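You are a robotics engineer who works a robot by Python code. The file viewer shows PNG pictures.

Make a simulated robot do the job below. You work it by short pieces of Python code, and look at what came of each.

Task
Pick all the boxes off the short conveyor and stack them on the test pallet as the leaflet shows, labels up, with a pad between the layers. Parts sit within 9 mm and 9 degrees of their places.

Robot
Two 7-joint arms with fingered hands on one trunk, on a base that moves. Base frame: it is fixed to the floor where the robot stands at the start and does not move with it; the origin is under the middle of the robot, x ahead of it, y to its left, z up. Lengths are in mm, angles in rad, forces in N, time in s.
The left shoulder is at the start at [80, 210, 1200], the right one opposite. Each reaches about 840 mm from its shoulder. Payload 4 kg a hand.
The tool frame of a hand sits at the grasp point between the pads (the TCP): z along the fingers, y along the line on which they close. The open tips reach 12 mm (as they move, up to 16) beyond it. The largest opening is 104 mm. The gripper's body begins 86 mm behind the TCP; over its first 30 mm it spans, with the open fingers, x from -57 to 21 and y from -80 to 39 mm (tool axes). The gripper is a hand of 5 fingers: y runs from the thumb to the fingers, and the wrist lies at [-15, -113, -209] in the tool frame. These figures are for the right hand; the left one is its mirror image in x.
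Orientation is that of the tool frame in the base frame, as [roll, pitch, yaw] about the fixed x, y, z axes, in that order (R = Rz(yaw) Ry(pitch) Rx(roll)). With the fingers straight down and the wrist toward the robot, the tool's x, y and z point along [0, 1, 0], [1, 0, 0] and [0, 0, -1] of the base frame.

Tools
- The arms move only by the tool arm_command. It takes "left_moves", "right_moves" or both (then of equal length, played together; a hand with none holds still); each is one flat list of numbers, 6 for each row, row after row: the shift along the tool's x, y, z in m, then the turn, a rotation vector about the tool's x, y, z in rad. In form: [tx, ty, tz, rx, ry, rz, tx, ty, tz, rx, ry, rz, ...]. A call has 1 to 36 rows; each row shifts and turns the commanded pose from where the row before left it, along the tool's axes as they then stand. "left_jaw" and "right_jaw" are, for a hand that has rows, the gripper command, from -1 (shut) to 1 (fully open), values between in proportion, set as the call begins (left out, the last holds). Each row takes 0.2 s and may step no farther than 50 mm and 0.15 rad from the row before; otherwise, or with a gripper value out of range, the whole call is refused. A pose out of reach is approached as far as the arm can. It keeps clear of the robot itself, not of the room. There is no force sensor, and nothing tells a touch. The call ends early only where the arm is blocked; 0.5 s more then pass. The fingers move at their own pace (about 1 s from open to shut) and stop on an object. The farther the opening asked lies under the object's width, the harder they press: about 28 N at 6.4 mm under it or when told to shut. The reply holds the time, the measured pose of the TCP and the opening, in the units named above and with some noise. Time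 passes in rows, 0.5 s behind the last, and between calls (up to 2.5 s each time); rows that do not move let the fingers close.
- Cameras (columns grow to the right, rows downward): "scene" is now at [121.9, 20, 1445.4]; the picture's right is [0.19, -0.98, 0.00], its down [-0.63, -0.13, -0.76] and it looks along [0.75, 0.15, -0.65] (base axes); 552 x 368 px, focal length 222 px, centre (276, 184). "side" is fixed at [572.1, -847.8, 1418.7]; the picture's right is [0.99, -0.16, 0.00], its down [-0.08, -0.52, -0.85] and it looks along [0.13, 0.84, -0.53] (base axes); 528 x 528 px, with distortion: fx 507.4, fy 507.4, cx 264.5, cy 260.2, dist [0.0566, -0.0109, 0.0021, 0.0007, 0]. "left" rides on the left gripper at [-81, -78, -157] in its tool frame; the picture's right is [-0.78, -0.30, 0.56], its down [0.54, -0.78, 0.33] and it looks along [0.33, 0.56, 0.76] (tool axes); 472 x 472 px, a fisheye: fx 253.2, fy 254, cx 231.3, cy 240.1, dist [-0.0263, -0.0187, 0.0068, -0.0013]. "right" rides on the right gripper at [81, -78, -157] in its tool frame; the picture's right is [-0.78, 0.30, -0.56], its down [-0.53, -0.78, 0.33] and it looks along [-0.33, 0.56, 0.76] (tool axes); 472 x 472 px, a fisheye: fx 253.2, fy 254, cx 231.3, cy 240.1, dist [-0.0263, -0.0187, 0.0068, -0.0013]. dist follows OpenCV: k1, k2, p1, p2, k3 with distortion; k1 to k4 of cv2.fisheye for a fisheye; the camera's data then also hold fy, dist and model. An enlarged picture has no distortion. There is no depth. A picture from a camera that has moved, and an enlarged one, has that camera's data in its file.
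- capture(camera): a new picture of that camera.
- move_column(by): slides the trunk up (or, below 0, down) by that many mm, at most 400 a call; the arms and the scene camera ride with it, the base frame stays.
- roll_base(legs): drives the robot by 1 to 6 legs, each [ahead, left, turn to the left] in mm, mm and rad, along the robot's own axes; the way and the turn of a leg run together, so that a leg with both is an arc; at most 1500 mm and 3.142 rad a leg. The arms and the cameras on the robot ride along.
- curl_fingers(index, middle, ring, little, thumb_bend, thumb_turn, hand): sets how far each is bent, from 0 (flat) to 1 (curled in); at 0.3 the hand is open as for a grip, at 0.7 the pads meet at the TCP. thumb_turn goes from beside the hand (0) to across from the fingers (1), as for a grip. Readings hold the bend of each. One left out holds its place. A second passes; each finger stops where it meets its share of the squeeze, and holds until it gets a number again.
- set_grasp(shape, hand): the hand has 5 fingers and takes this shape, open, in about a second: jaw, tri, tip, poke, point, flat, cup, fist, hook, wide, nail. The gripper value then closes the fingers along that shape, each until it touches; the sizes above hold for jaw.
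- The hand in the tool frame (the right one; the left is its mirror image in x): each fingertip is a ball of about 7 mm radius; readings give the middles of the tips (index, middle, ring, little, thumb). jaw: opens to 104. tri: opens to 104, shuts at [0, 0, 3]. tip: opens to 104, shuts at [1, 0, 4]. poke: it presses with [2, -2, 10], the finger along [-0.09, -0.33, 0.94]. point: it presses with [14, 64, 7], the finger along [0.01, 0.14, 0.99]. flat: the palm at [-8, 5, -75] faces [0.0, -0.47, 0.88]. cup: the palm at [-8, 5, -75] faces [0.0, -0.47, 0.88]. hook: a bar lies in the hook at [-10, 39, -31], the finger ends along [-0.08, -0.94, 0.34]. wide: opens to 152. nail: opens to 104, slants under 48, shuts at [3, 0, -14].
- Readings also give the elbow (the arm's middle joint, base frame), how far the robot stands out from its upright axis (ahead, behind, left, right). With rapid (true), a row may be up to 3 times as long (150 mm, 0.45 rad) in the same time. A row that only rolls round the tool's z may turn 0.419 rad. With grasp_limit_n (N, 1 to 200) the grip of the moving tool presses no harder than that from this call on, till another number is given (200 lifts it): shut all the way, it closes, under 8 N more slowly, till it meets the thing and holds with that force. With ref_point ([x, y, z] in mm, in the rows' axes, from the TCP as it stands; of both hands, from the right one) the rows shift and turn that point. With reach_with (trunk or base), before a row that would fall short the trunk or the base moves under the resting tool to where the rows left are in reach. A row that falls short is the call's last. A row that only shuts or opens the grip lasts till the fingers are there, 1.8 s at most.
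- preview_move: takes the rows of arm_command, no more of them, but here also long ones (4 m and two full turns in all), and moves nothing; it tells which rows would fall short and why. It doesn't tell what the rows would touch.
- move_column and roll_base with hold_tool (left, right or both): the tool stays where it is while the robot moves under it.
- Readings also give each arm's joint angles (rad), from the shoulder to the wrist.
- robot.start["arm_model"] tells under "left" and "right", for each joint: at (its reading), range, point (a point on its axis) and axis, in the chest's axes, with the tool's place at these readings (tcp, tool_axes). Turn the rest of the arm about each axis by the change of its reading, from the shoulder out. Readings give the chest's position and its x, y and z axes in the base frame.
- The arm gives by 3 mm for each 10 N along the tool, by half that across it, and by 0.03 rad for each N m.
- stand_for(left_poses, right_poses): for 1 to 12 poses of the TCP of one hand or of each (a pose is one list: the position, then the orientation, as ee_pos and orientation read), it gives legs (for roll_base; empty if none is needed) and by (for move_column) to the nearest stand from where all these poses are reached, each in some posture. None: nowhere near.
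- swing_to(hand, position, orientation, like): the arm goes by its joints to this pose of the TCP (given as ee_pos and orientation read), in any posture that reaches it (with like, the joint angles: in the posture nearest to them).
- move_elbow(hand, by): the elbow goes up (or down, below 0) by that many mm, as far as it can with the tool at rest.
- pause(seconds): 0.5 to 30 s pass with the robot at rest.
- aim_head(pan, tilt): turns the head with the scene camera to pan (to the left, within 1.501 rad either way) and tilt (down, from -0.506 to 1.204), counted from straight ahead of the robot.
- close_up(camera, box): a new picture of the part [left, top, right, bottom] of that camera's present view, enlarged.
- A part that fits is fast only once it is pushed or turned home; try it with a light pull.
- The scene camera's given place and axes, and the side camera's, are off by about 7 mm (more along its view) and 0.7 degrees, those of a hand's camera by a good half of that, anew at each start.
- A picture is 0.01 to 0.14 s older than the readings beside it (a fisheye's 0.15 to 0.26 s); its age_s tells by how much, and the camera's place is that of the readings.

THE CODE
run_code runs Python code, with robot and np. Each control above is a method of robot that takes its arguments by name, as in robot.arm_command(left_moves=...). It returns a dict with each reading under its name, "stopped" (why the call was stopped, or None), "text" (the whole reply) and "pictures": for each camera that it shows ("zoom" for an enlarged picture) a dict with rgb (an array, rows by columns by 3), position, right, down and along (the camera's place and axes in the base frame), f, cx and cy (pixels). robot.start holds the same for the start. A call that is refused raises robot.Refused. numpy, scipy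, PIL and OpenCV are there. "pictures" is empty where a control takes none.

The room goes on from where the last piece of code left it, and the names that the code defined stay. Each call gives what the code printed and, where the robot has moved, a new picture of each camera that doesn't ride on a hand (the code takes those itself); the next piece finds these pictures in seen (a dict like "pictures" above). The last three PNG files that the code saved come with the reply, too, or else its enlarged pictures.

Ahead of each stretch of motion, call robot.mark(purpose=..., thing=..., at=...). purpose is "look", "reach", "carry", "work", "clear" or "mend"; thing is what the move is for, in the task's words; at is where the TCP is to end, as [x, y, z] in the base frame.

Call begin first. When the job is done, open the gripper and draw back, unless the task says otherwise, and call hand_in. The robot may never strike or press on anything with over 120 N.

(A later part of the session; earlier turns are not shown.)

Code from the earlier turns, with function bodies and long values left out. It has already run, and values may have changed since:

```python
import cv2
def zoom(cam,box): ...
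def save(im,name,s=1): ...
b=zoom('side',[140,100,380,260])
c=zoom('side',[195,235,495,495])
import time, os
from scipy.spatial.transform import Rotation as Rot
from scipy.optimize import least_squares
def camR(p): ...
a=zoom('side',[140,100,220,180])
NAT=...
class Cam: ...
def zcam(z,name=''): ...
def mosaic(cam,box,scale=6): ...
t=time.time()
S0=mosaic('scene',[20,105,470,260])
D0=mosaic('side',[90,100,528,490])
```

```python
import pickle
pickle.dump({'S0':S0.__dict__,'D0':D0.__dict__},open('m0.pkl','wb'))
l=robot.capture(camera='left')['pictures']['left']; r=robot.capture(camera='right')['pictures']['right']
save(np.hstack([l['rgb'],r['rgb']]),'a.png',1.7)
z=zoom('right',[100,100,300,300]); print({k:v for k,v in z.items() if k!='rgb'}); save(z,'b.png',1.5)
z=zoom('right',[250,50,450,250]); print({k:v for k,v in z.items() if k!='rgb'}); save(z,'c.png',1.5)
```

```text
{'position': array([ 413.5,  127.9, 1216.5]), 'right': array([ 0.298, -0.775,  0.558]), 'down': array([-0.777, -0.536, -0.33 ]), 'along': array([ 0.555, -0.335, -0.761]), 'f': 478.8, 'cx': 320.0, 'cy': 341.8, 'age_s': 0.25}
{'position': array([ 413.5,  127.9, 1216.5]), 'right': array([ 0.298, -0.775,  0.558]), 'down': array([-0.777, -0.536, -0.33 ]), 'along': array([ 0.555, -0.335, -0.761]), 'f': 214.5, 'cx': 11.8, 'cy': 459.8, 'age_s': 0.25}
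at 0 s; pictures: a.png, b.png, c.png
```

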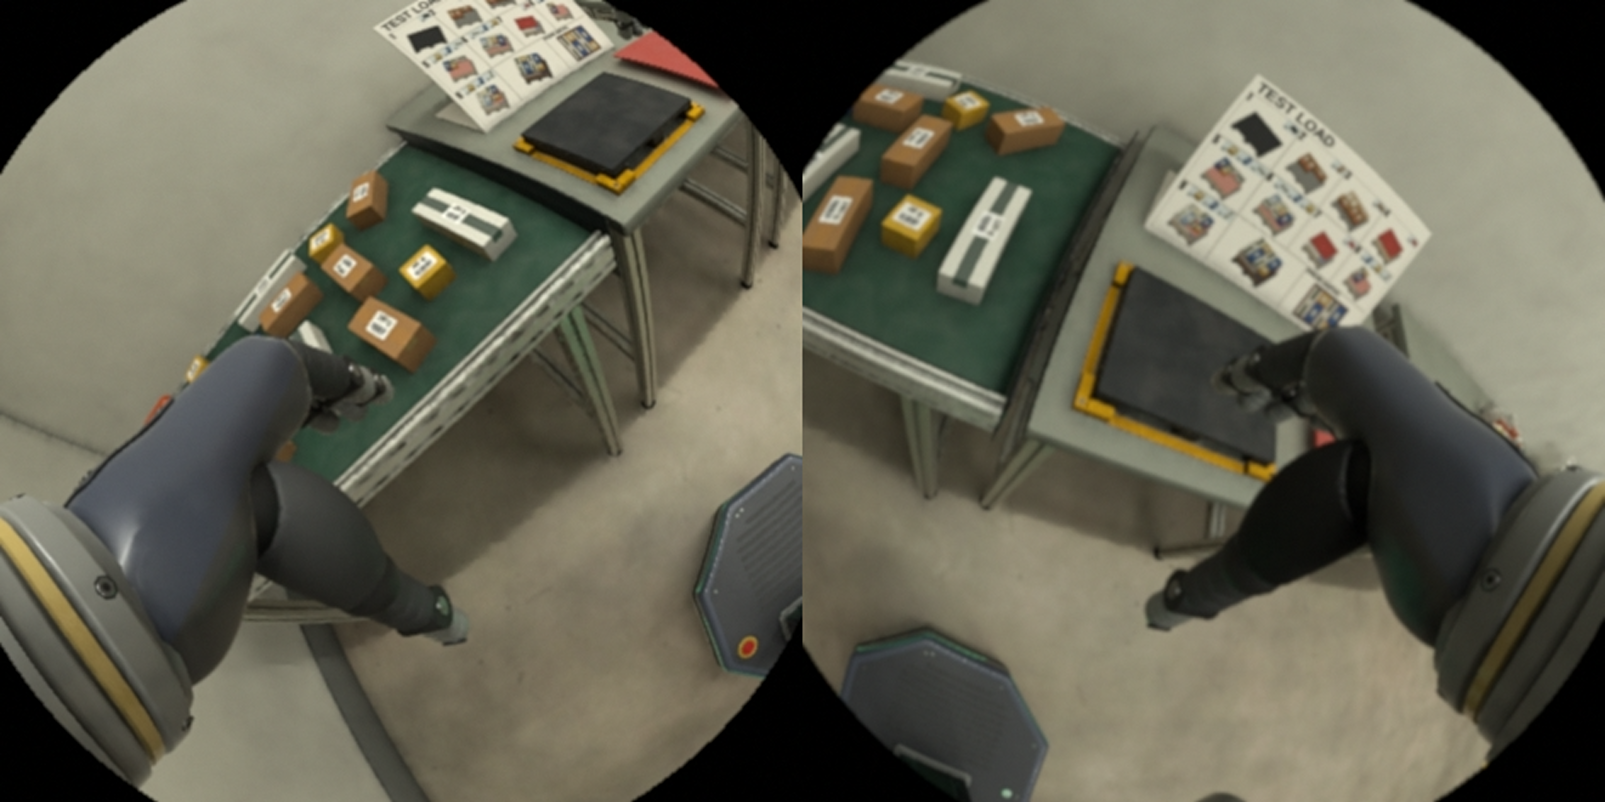

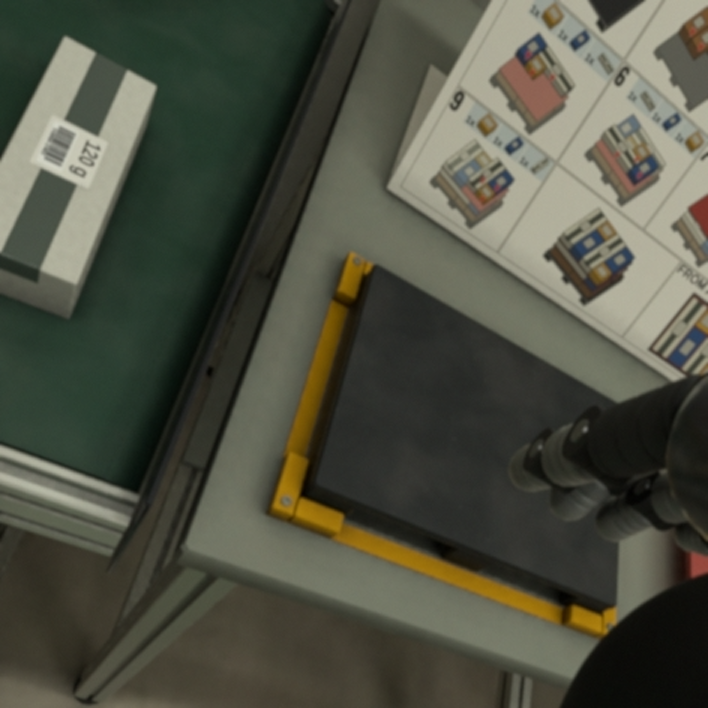

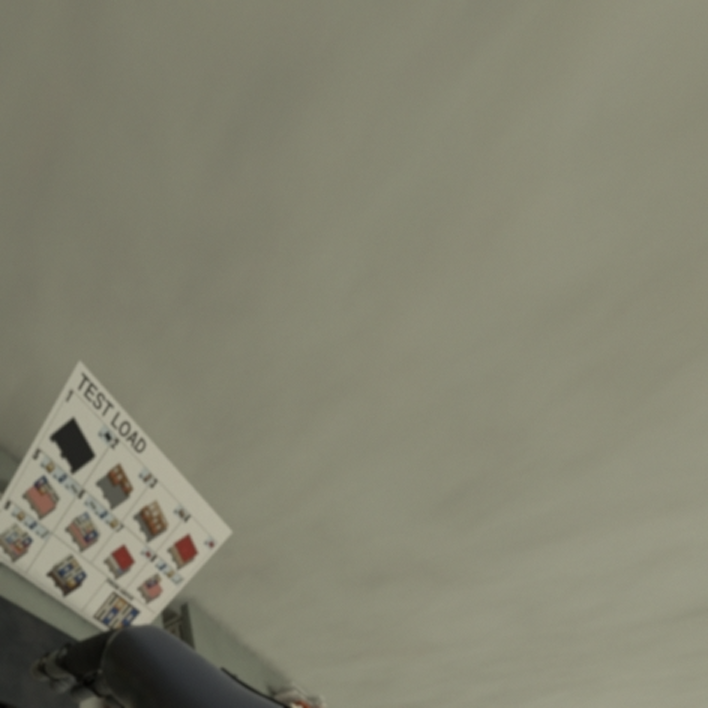

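```python
def tri(obs):
    A=np.zeros((3,3));b=np.zeros(3)
    for c,uv in obs:
        d=c.ray(uv); M=np.eye(3)-np.outer(d,d); A+=M; b+=M@c.pos
    P=np.linalg.solve(A,b)
    return P,[np.linalg.norm(np.cross(P-c.pos,c.ray(uv))) for c,uv in obs]
pts={'padNL':((1325,469),(531,832)),'padNR':((1510,468),(674,1101)),'pad2FL':((1242,290),(948,719)),'pad2FR':((1389,291),(1155,940)),
'scrNL':((964,454),(393,512)),'scrNR':((1231,454),(524,745)),'scrFR':((1184,313),(835,664)),'leafTL':((970,23),(996,107)),'leafBR':((1289,273),(1112,812)),
'W1lab':((798,332),(501,347)),'Y1lab':((711,350),(430,307)),'Bfarlab':((270,216),(463,73)),'Yfarlab':((104,342),(272,87)),'B1lab':((610,374),(359,263)),'Wlab':((591,194),(641,177))}
for k,(a,b) in pts.items():
    P,e=tri([(S0,np.array(a)/0.6),(D0,np.array(b)/0.5)]); print(k,P.round(1),np.round(e,1))
def crop(c,u0,v0,u1,v1,s=1,draw=None,grid=50):
    u0=int(max(u0,0));v0=int(max(v0,0));u1=int(min(u1,c.img.shape[1]));v1=int(min(v1,c.img.shape[0]))
    im=cv2.resize(c.img[v0:v1,u0:u1],None,fx=s,fy=s,interpolation=cv2.INTER_CUBIC).copy()
    if grid:
        for u in range((u0//grid+1)*grid,u1,grid):
            x=int((u-u0+.5)*s-.5); cv2.line(im,(x,0),(x,6),(255,255,0),1); cv2.putText(im,str(u),(x-14,18),0,0.35,(255,255,0),1)
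        for v in range((v0//grid+1)*grid,v1,grid):
            y=int((v-v0+.5)*s-.5); cv2.line(im,(0,y),(6,y),(255,255,0),1); cv2.putText(im,str(v),(8,y+4),0,0.35,(255,255,0),1)
    if draw:
        for P,Q,col in draw:
            a=(c.proj(P)-[u0,v0]+.5)*s-.5; b=(c.proj(Q)-[u0,v0]+.5)*s-.5
            if np.abs(np.r_[a,b]).max()<2e4: cv2.line(im,tuple((a*16).astype(int).tolist()),tuple((b*16).astype(int).tolist()),col,1,cv2.LINE_AA,4)
    return im
save(crop(S0,100,270,900,750,2),'a.png'); save(crop(S0,700,270,1500,780,2),'b.png'); save(crop(D0,440,100,1600,860,1.4),'c.png')
```

```text
padNL [ 663.2 -266.6  820.1] [8.5 8.5]
padNR [ 698.6 -440.1  820.9] [9. 9.]
pad2FL [ 919.9 -217.6  821.5] [8.1 8.1]
pad2FR [ 954.4 -391.5  821.9] [9.7 9.7]
scrNL [619.9  75.5 809.5] [6.7 6.7]
scrNR [ 673.5 -184.1  808. ] [7.6 7.6]
scrFR [ 875.2 -148.8  812.7] [8.8 8.8]
leafTL [1070.8  145.8 1062.1] [6.1 6.1]
leafBR [ 990.4 -287.3  803. ] [8.6 8.6]
W1lab [731.1 280.2 831.9] [5. 5.]
Y1lab [680.9 361.5 835.3] [3.7 3.7]
Bfarlab [ 794.2 1017.   839.9] [1.5 1.5]
Yfarlab [ 558.4 1006.2  838.3] [0.6 0.6]
B1lab [623.9 448.3 841.6] [5.4 5.4]
Wlab [934.6 641.4 834. ] [4.1 4.1]
at 0 s; pictures: a.png, b.png, c.png
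```

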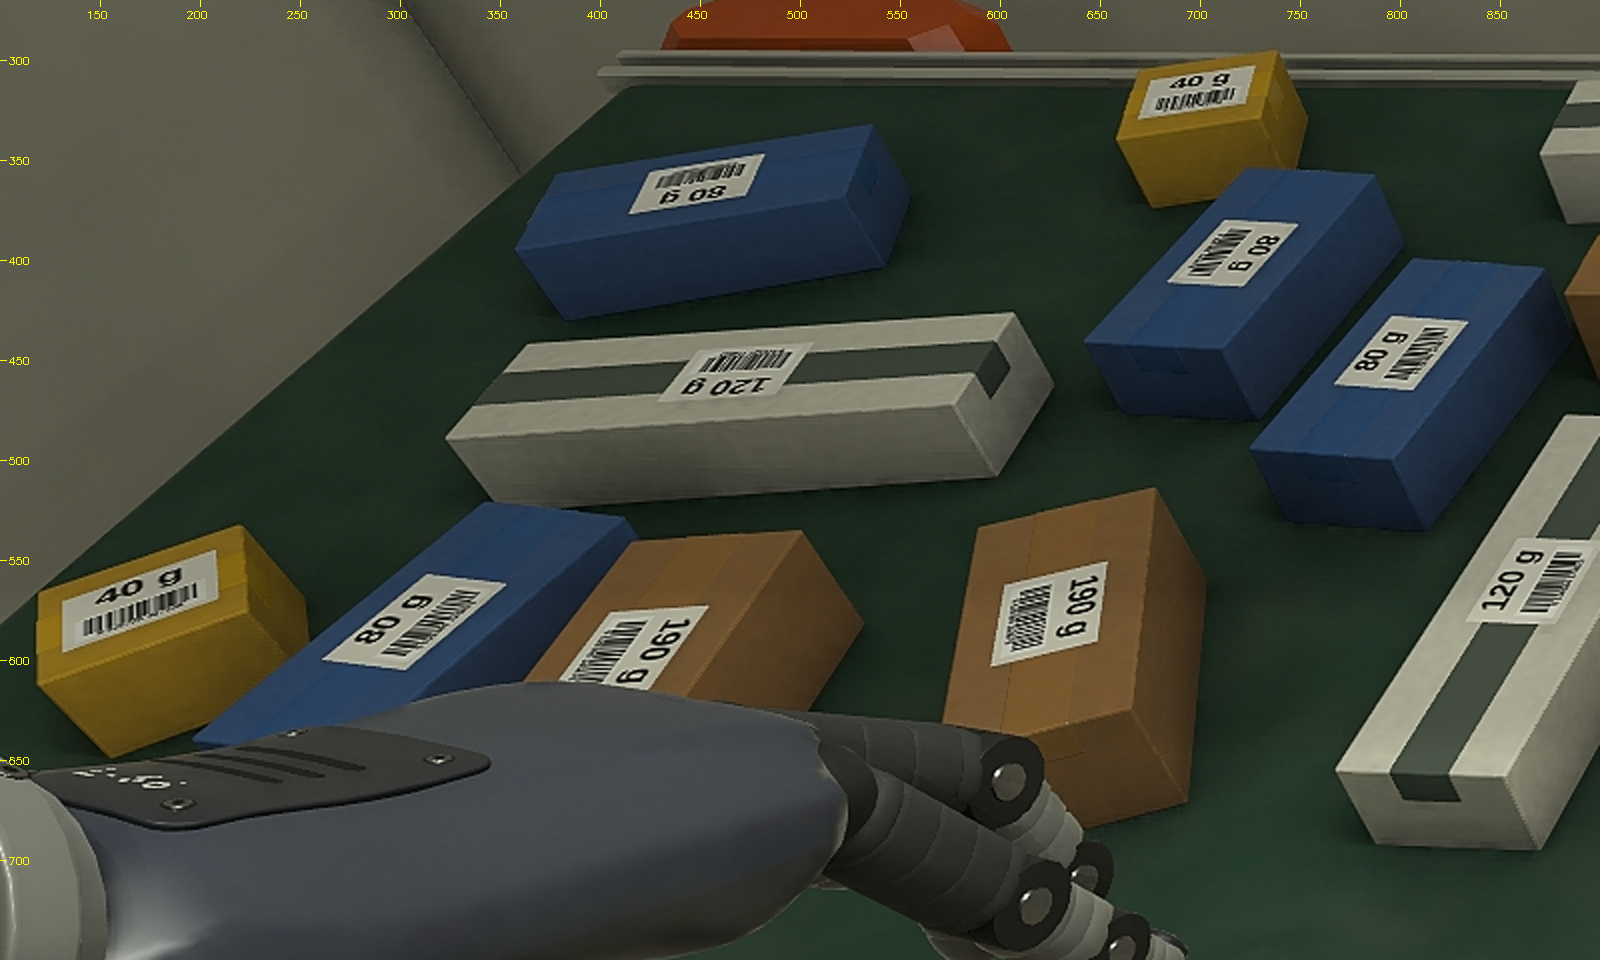

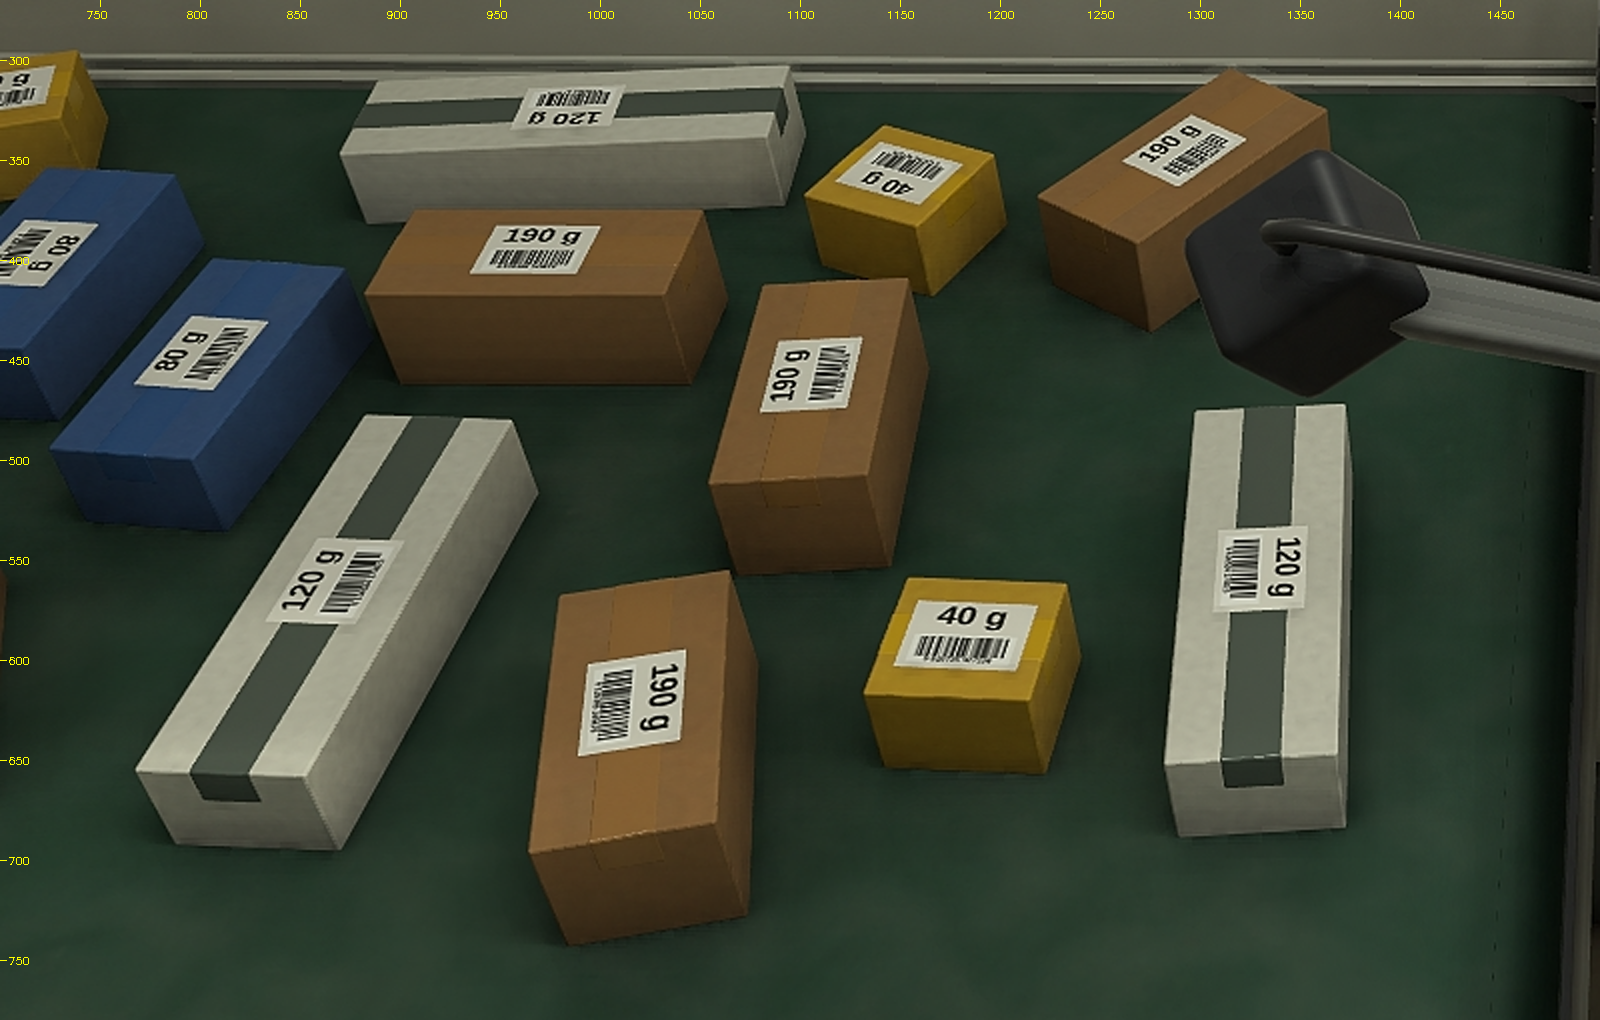

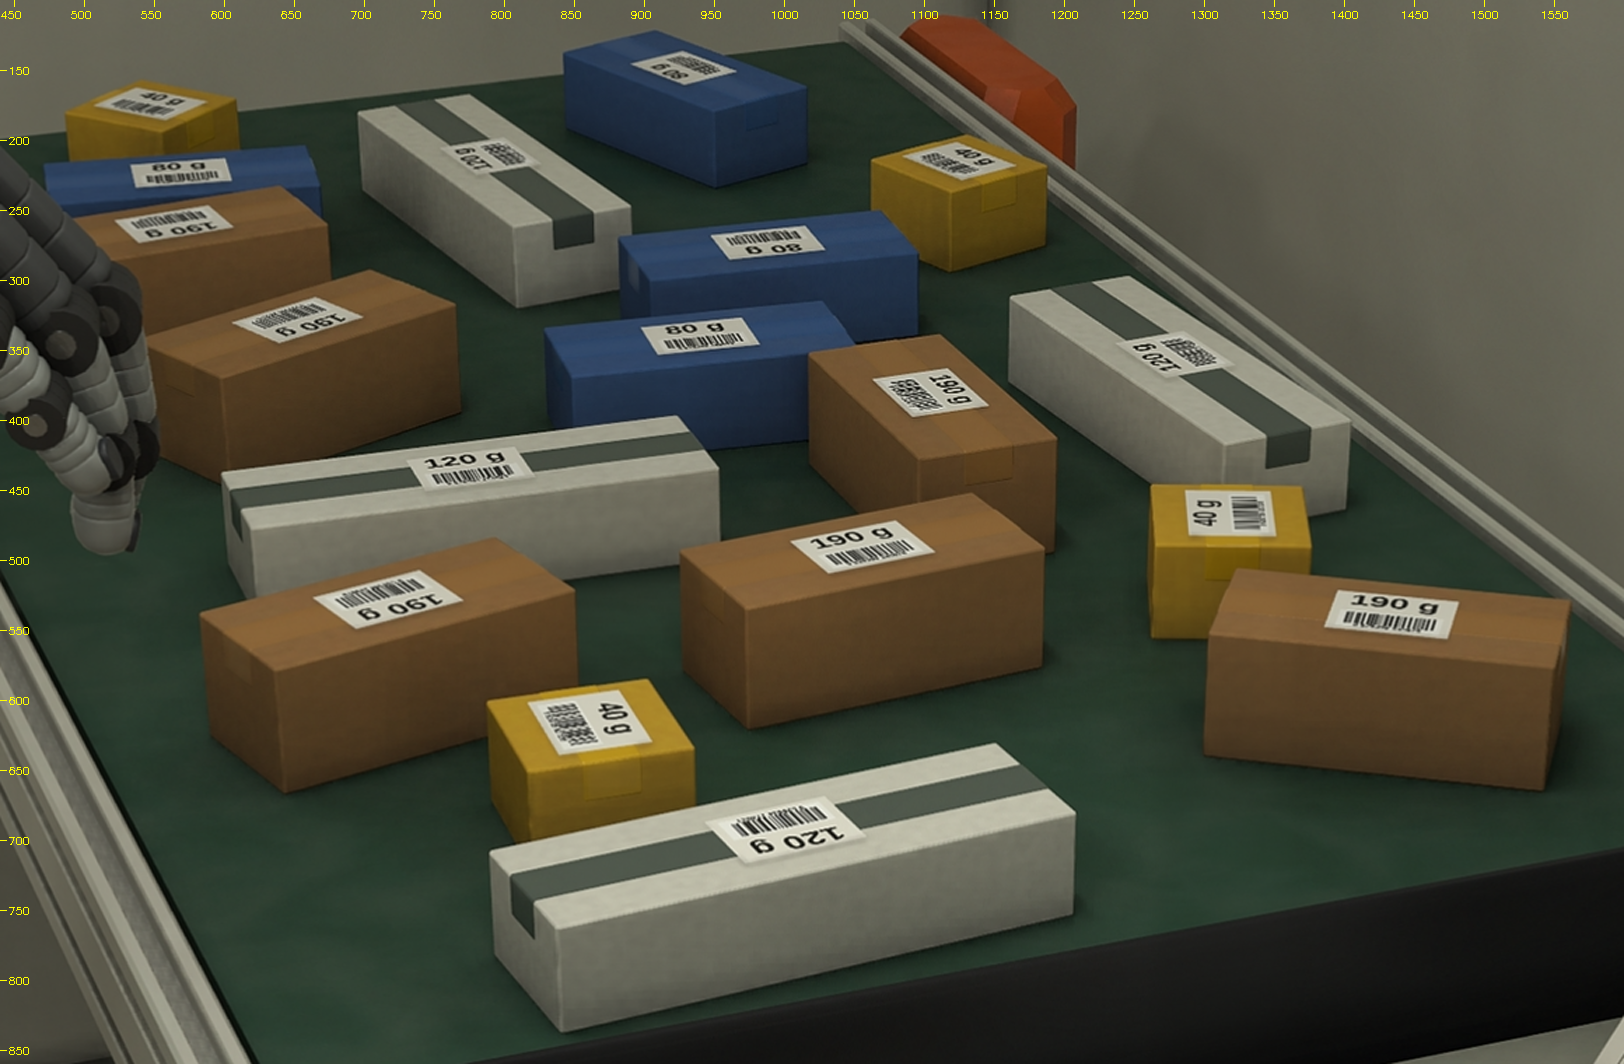

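```python
ca=lambda p:(np.array(p,float)+.5)/2-.5+[100,270]
cb=lambda p:(np.array(p,float)+.5)/2-.5+[700,270]
cc=lambda p:(np.array(p,float)+.5)/1.4-.5+[440,100]
OB={
'K1':(cb,[(559,595),(729,570),(716,822),(529,852)],[(569,945),(748,915)],[(200,613),(497,538),(575,590),(275,670)],[(286,794),(209,736)]),
'K2':(cb,[(762,285),(908,279),(867,475),(709,484)],[(735,575),(891,566),(929,368)],[(680,550),(973,493),(1044,549),(746,609)],[(750,728),(1042,666),(682,671)]),
'K3':(cb,[(414,210),(703,210),(664,294),(365,294)],[(402,383),(691,384),(728,298)],[(808,353),(940,335),(1057,437),(918,459)],[(1055,551),(809,452)]),
'K4':(cb,[(1233,67),(1328,109),(1137,243),(1038,197)],[(1150,332),(1052,284)],[(1236,569),(1571,601),(1552,669),(1209,634)],[(1204,754),(1544,790)]),
'K5':(ca,[(978,527),(1156,488),(1131,709)],[(1187,800),(1208,580)],[(370,270),(456,304),(220,377)],[(461,412)]),
'K6':(ca,[(632,542),(801,530)],[(864,623)],[(281,186),(327,224)],[]),
'W1':(cb,[(1195,410),(1345,404),(1337,754),(1164,764)],[(1179,837),(1346,826)],[(490,852),(996,743),(1075,812),(557,929)],[(561,1032),(1073,913),(495,954)]),
'W2':(cb,[(365,415),(512,420),(305,777),(136,769)],[(176,843),(341,850),(538,492)],[(222,473),(677,416),(718,467),(249,529)],[]),
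'W3':(cb,[(376,81),(789,66),(767,137),(340,153)],[(367,223),(785,204),(806,133)],[(1010,297),(1129,276),(1350,421),(1224,445)],[(1009,381),(1346,509)]),
'W4':(ca,[(527,344),(1014,312),(953,404),(445,438)],[(997,476),(1054,385)],[(358,112),(470,95),(631,205),(514,226)],[(517,307),(362,190)]),
'U1':(ca,[(1413,259),(1544,268),(1394,460),(1250,450)],[(1284,521),(1428,530)],[(544,329),(824,301),(572,377)],[]),
'U2':(ca,[(1244,168),(1374,175),(1223,349),(1084,343)],[(1123,414),(1259,419),(1405,244)],[(618,237),(882,211),(918,253),(649,281)],[(918,334)]),
'U3':(ca,[(554,174),(872,124),(846,197),(515,249)],[(566,321),(884,267),(912,195)],[(563,53),(655,30),(807,87),(715,111)],[(716,187),(807,163),(566,128)]),
'U4':(ca,[(487,502),(624,517),(193,740)],[],[(44,165),(306,146),(319,180)],[]),
'Y1':(cb,[(907,578),(1066,584),(1030,700),(864,693)],[(885,767),(1046,773),(1081,656)],[(487,701),(648,679),(695,746),(527,771)],[]),
'Y2':(cb,[(885,125),(994,154),(917,226),(805,195)],[(930,295),(1007,221),(821,264)],[(1151,485),(1302,487),(1311,547),(1148,544)],[(1151,637)]),
'Y3':(ca,[(1138,70),(1277,50),(1260,117),(1116,139)],[(1153,208),(1308,118)],[(871,159),(967,135),(1047,165),(950,191)],[(950,270),(1046,245)]),
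'Y4':(ca,[(39,592),(241,525),(246,612),(37,683)],[(113,757)],[(66,114),(142,80),(237,98),(161,134)],[]),
}
for k,o in OB.items():
    P=S0.onz(o[0](o[1]),840 if k[0]=='K' else 833)[:,:2]
    print(k,P.round(0).tolist(),np.linalg.norm(np.diff(P,axis=0),axis=1).round(1),np.degrees(np.arctan2(*np.diff(P,axis=0).T[::-1])).round(0))
```

```text
K1 [[660.0, 493.0], [681.0, 444.0], [580.0, 399.0], [559.0, 447.0]] [ 53.3 110.8  53. ] [ -66. -156.  114.]
K2 [[826.0, 502.0], [840.0, 450.0], [734.0, 419.0], [719.0, 470.0]] [ 53.5 110.   52.8] [ -75. -164.  106.]
K3 [[844.0, 655.0], [865.0, 546.0], [814.0, 535.0], [792.0, 644.0]] [111.1  52.6 110.5] [ -79. -169.  101.]
K4 [[1001.0, 377.0], [979.0, 330.0], [877.0, 374.0], [898.0, 422.0]] [ 52.4 110.6  52.2] [-115.  156.   66.]
K5 [[639.0, 765.0], [668.0, 720.0], [576.0, 658.0]] [ 53.4 110.6] [ -58. -146.]
K6 [[611.0, 872.0], [626.0, 821.0]] [52.8] [-72.]
W1 [[796.0, 324.0], [810.0, 273.0], [648.0, 228.0], [634.0, 279.0]] [ 53.1 167.6  52.9] [ -75. -164.  106.]
W2 [[736.0, 612.0], [744.0, 559.0], [578.0, 534.0], [571.0, 587.0]] [ 53.  167.8  53.1] [ -82. -171.   98.]
W3 [[931.0, 727.0], [975.0, 564.0], [925.0, 549.0], [881.0, 712.0]] [168.9  52.4 168.3] [ -75. -164.  105.]
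W4 [[699.0, 1006.0], [750.0, 845.0], [700.0, 828.0], [649.0, 989.0]] [168.7  53.2 168.6] [ -72. -162.  107.]
U1 [[808.0, 720.0], [813.0, 668.0], [703.0, 656.0], [698.0, 709.0]] [ 52.2 110.3  52.6] [ -85. -174.   95.]
U2 [[849.0, 821.0], [855.0, 768.0], [746.0, 755.0], [739.0, 807.0]] [ 53.8 109.7  52.5] [ -84. -173.   97.]
U3 [[792.0, 1086.0], [847.0, 989.0], [801.0, 961.0], [747.0, 1059.0]] [111.4  53.9 111.9] [ -60. -149.  119.]
U4 [[624.0, 946.0], [626.0, 894.0], [513.0, 941.0]] [ 52.  122.3] [-87. 157.]
Y1 [[696.0, 390.0], [703.0, 337.0], [651.0, 329.0], [644.0, 382.0]] [53.1 52.4 53. ] [ -82. -171.   98.]
Y2 [[942.0, 506.0], [932.0, 455.0], [880.0, 466.0], [891.0, 517.0]] [52.4 52.6 52.4] [-102.  168.   78.]
Y3 [[903.0, 911.0], [928.0, 864.0], [882.0, 838.0], [857.0, 885.0]] [53.2 52.6 53.1] [ -62. -151.  118.]
Y4 [[558.0, 1052.0], [598.0, 1018.0], [563.0, 977.0], [524.0, 1012.0]] [52.9 53.  52.8] [ -41. -131.  138.]
at 0 s; pictures: none, as the robot has not moved
```

```python
SG=np.array([[1,1],[1,-1],[-1,-1],[-1,1]])
def corners(x,y,yaw,L,W,z):
    c,s=np.cos(yaw),np.sin(yaw); q=SG*[L/2,W/2]
    return np.c_[x+q[:,0]*c-q[:,1]*s,y+q[:,0]*s+q[:,1]*c,np.full(4,z)]
DIM={'K':[110,52,46],'W':[168,52,38],'U':[110,52,38],'Y':[52,52,38]}
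init={'K1':(620,446,24),'K2':(780,460,16),'K3':(829,595,101),'K4':(939,376,-24),'K5':(607,711,33),'K6':(566,829,18),
'W1':(722,276,16),'W2':(657,573,9),'W3':(928,638,105),'W4':(700,917,107),'U1':(755,688,6),'U2':(797,788,7),'U3':(797,1024,119),'U4':(570,917,3),
'Y1':(673,360,9),'Y2':(911,486,-12),'Y3':(892,875,28),'Y4':(561,1014,49)}
names=list(OB)
obsB=[]
for k in names:
    x,y,a=init[k]; L,W,H=DIM[k[0]]; f,st,sb,dt,db=OB[k]
    for cam,ff,pp,top in ((0,f,st,1),(0,f,sb,0),(1,cc,dt,1),(1,cc,db,0)):
        if not pp: continue
        C=(S0,D0)[cam]; uv=ff(pp)
        pr=C.proj(corners(x,y,np.radians(a),L,W,795+H*top))
        off=np.array([0,0])
        if cam==1:
            ctr=C.proj(corners(x,y,np.radians(a),L,W,795+H)); tt=cc(dt)
            # offset from label consistency
            best=None
            for dx in range(-70,71,4):
                for dy in range(-70,71,4):
                    e=np.linalg.norm(tt[:,None]-(ctr+[dx,dy])[None],axis=2).min(1).sum()+0.05*np.hypot(dx-20,dy)
                    if best is None or e<best[0]: best=(e,dx,dy)
            off=np.array(best[1:])
        for p in uv:
            d=np.linalg.norm(pr+off-p,axis=1); obsB.append((k,cam,int(d.argmin()),top,p))
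    print(k,off,end='; ')
def unpack(v):
    return v[:6],v[6:12],v[12],dict(zip('KWUY',v[13:25].reshape(4,3))),dict(zip(names,v[25:25+54].reshape(18,3)))
PS=np.array([5,5,8,.009,.009,.009])
def resB(v):
    c0,c1,z0,dim,bx=unpack(v); S0.corr(c0); D0.corr(c1); r=[]
    for k,cam,i,top,p in obsB:
        L,W,H=dim[k[0]]; P=corners(*bx[k],L,W,z0+H*top)[i]
        r+=list(((S0,D0)[cam].proj(P)-p)/1.0)
    r+=list(c0/PS)+list(c1/PS)
    return np.array(r)
v0=np.r_[np.zeros(12),795,np.array([DIM[t] for t in 'KWUY']).ravel(),np.array([[init[k][0],init[k][1],np.radians(init[k][2])] for k in names]).ravel()]
sol=least_squares(resB,v0,loss='soft_l1',x_scale='jac'); r=resB(sol.x)
c0,c1,z0,dim,bx=unpack(sol.x); print(c0,c1,z0,dim); print('rms',r[:-12].std())
for (k,cam,i,top,p),e in zip(obsB,r[:-12].reshape(-1,2)):
    if np.hypot(*e)>2: print('bad',k,cam,i,top,e)
for k in names: print(k,bx[k][:2].round(1),np.degrees(bx[k][2]).round(1))
save(crop(S0,1540,440,2640,860,1.5),'a.png'); save(crop(D0,700,860,1780,1600,1.5),'b.png'); save(crop(D0,0,0,650,560,2),'c.png')
```

```text
K1 [ 14 -10]; K2 [ 14 -14]; K3 [  6 -10]; K4 [ 14 -14]; K5 [ 6 -6]; K6 [ 2 -6]; W1 [ 26 -14]; W2 [ 14 -10]; W3 [ 10 -10]; W4 [ 2 -6]; U1 [ 10 -10]; U2 [  6 -10]; U3 [ 2 -6]; U4 [ 2 -6]; Y1 [ 22 -10]; Y2 [ 14 -14]; Y3 [  6 -10]; Y4 [-2 -2]; [-0.564 -6.503 -0.529 -0.001 -0.005 -0.01 ] [-2.267  4.627  1.353  0.001 -0.002  0.003] 796.5675896865725 {'K': array([111.037,  53.173,  43.416]), 'W': array([169.067,  52.994,  34.481]), 'U': array([111.107,  52.642,  34.452]), 'Y': array([53.334, 52.897, 34.638])}
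rms 0.6693465730511999
bad K3 1 0 0 [0.101 7.701]
bad U4 1 1 1 [0.568 3.695]
bad Y2 1 2 1 [4.351 0.169]
K1 [622.6 452.1] 24.8
K2 [783.  468.8] 17.0
K3 [830.  603.9] 102.0
K4 [944.  385.7] -23.3
K5 [606.  717.9] 34.2
K6 [562.4 836.2] 17.8
W1 [729.3 283.7] 16.3
W2 [659.7 582. ] 9.1
W3 [932.1 649.7] 106.2
W4 [697.4 927.1] 108.4
U1 [757.6 698.9] 6.0
U2 [797.9 798.7] 7.5
U3 [ 793.9 1035.1] 120.7
U4 [566.8 926.5] 3.3
Y1 [679.4 367.3] 9.0
Y2 [916.9 497.2] -11.4
Y3 [892.5 886.4] 29.4
Y4 [ 556.5 1023.1] 50.3
at 0 s; pictures: a.png, b.png, c.png
```

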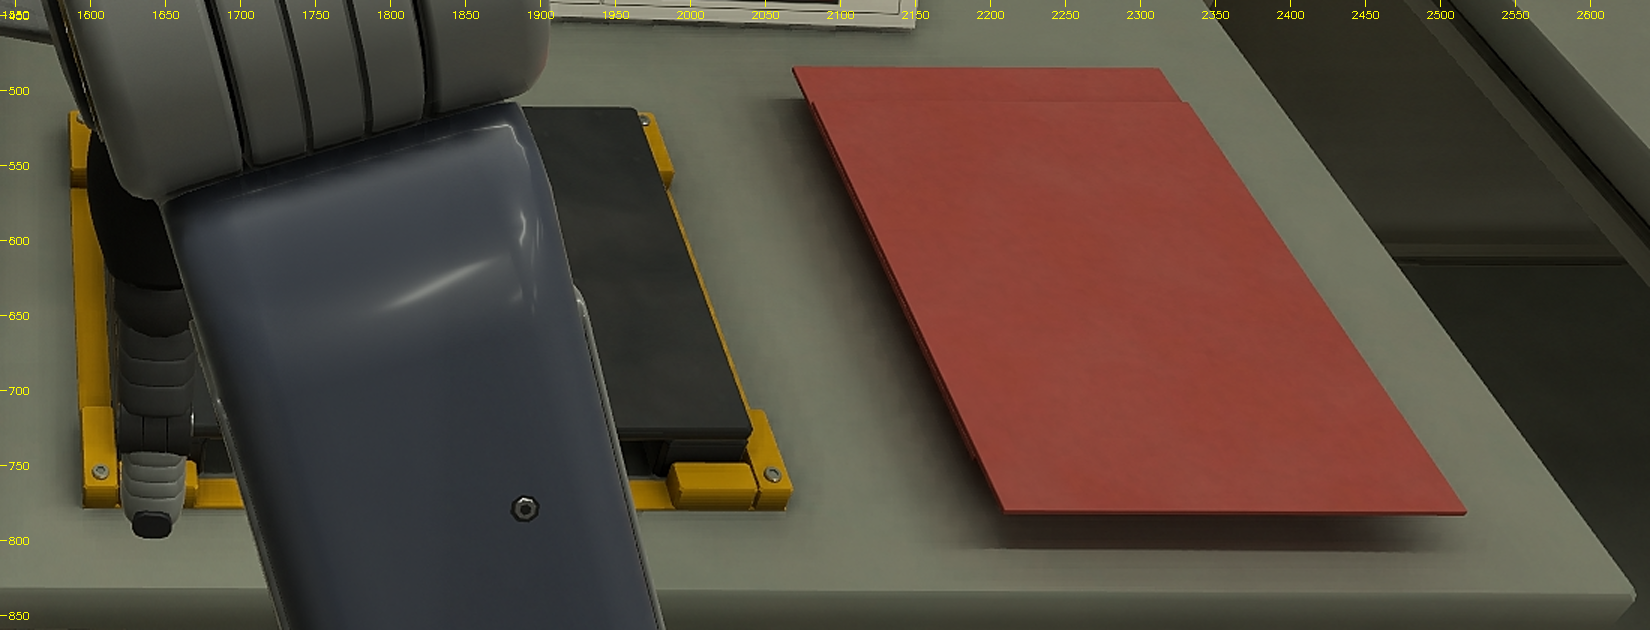

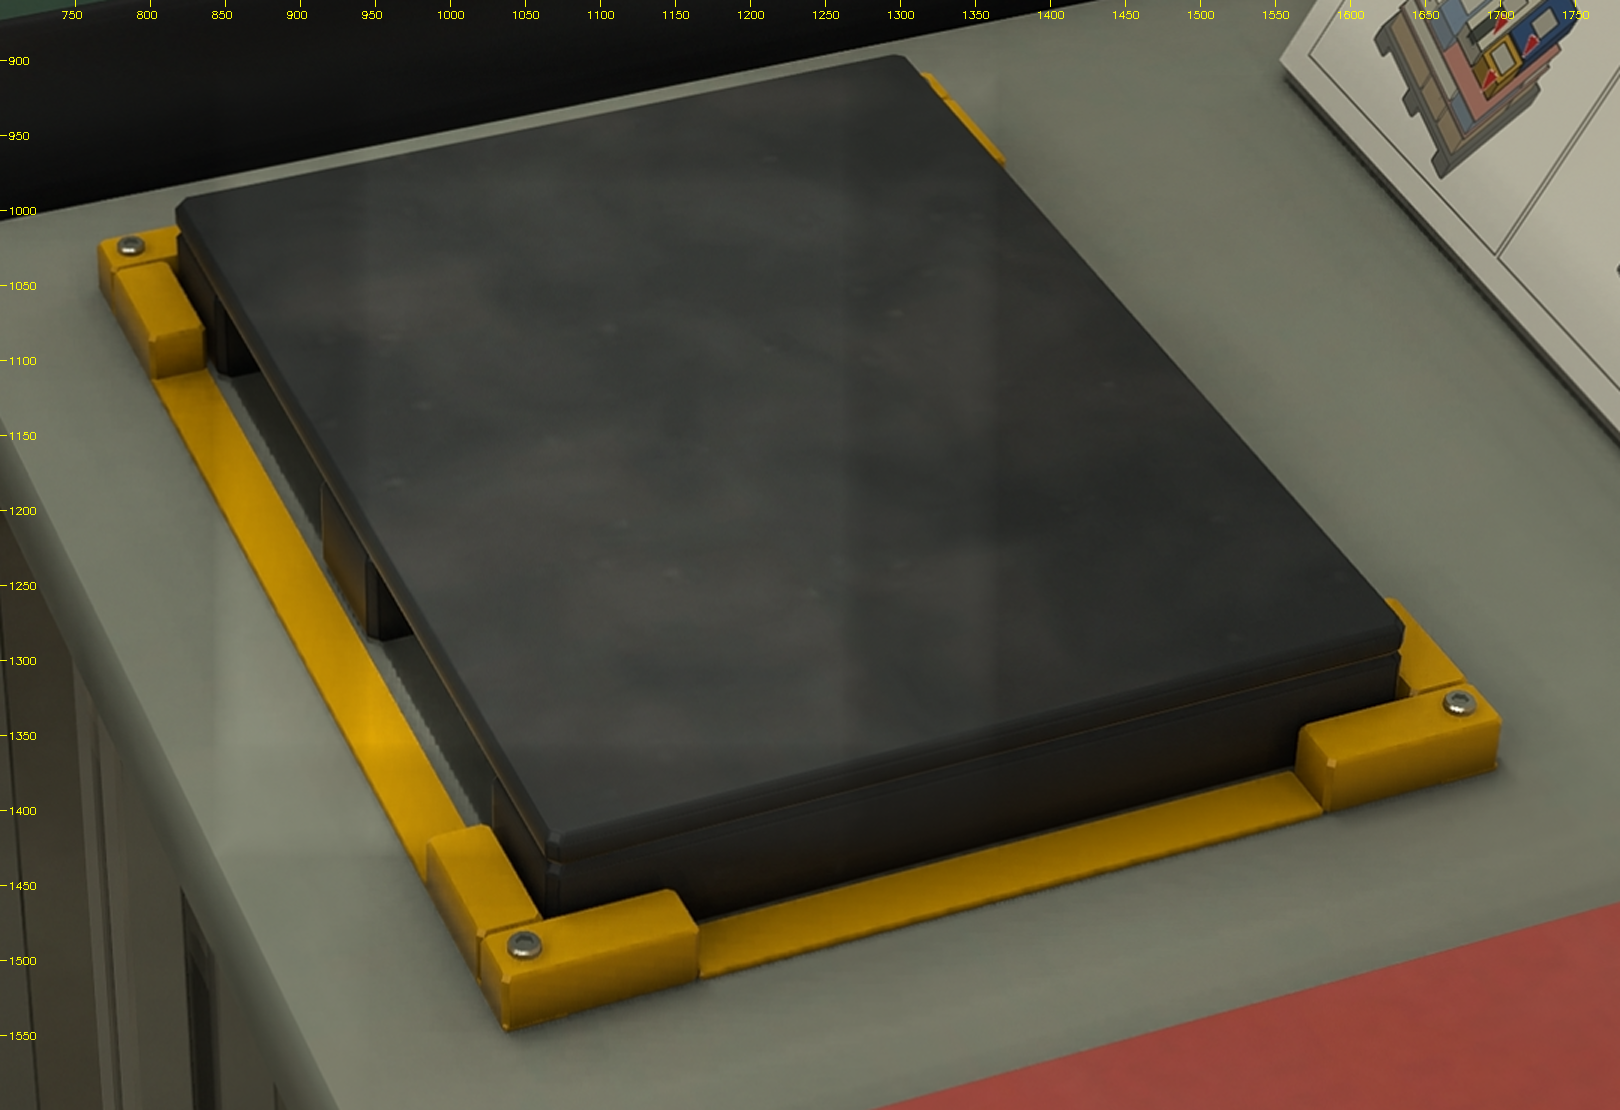

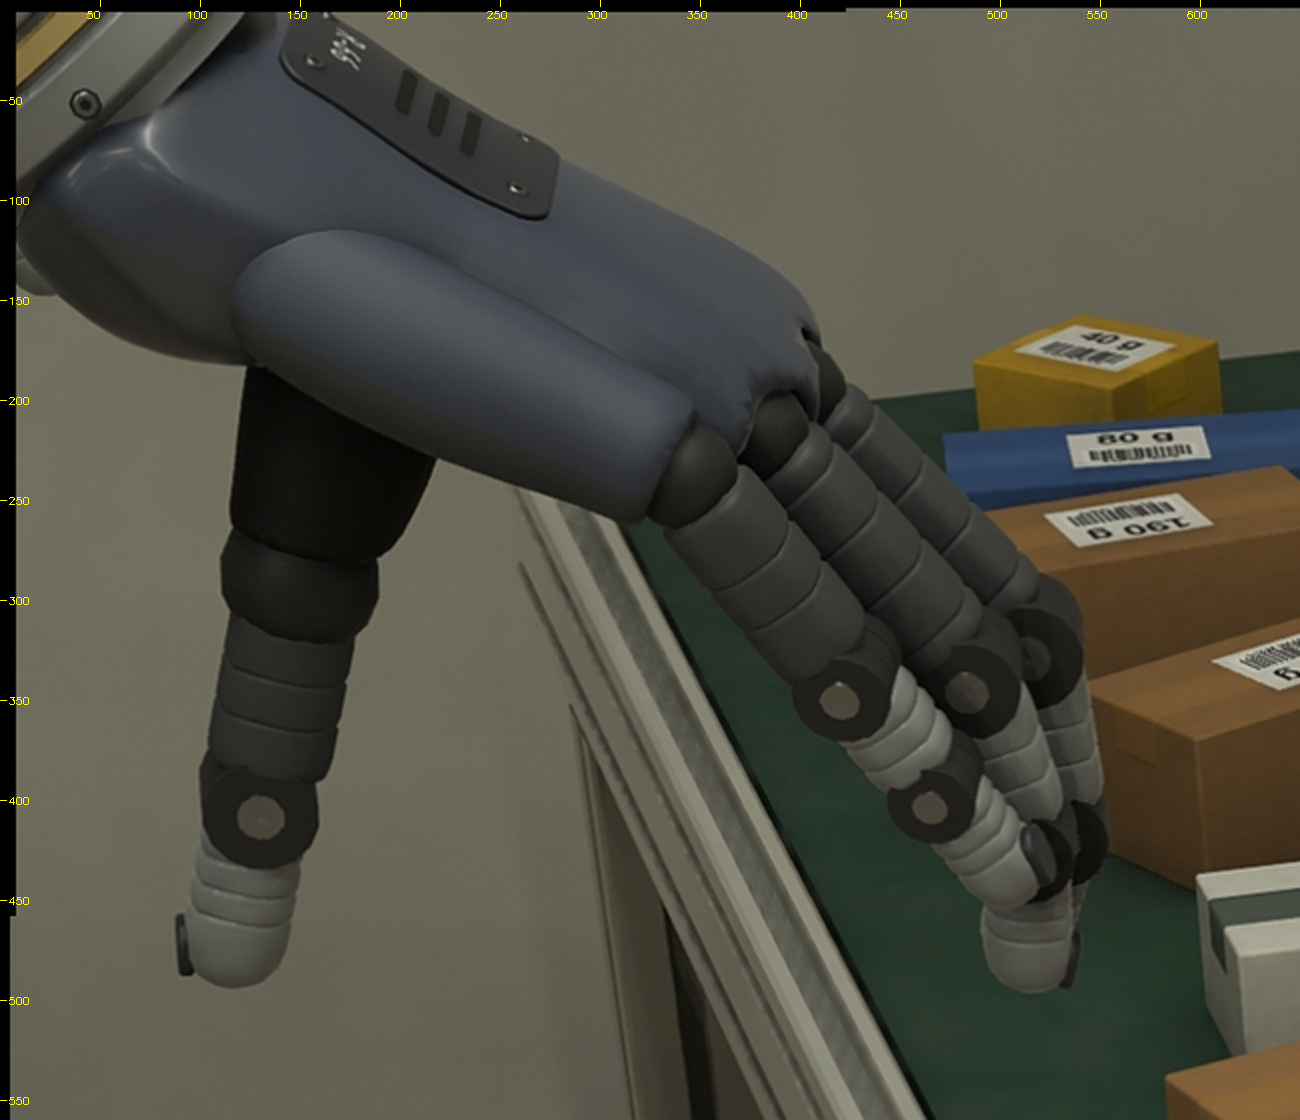

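```python
save(crop(D0,1000,1400,2400,2260,1.15),'a.png')
a=crop(D0,1300,2080,1560,2240,3); b=crop(D0,2120,1800,2380,1960,3); c=crop(D0,1000,1600,1260,1760,3); d=crop(D0,1720,1400,1980,1560,3)
save(np.vstack([np.hstack([c,d]),np.hstack([a,b])]),'b.png')
z=zoom('scene',[0,130,552,368]); save(z,'c.png',2)
```

```text
at 0 s; pictures: a.png, b.png, c.png
```

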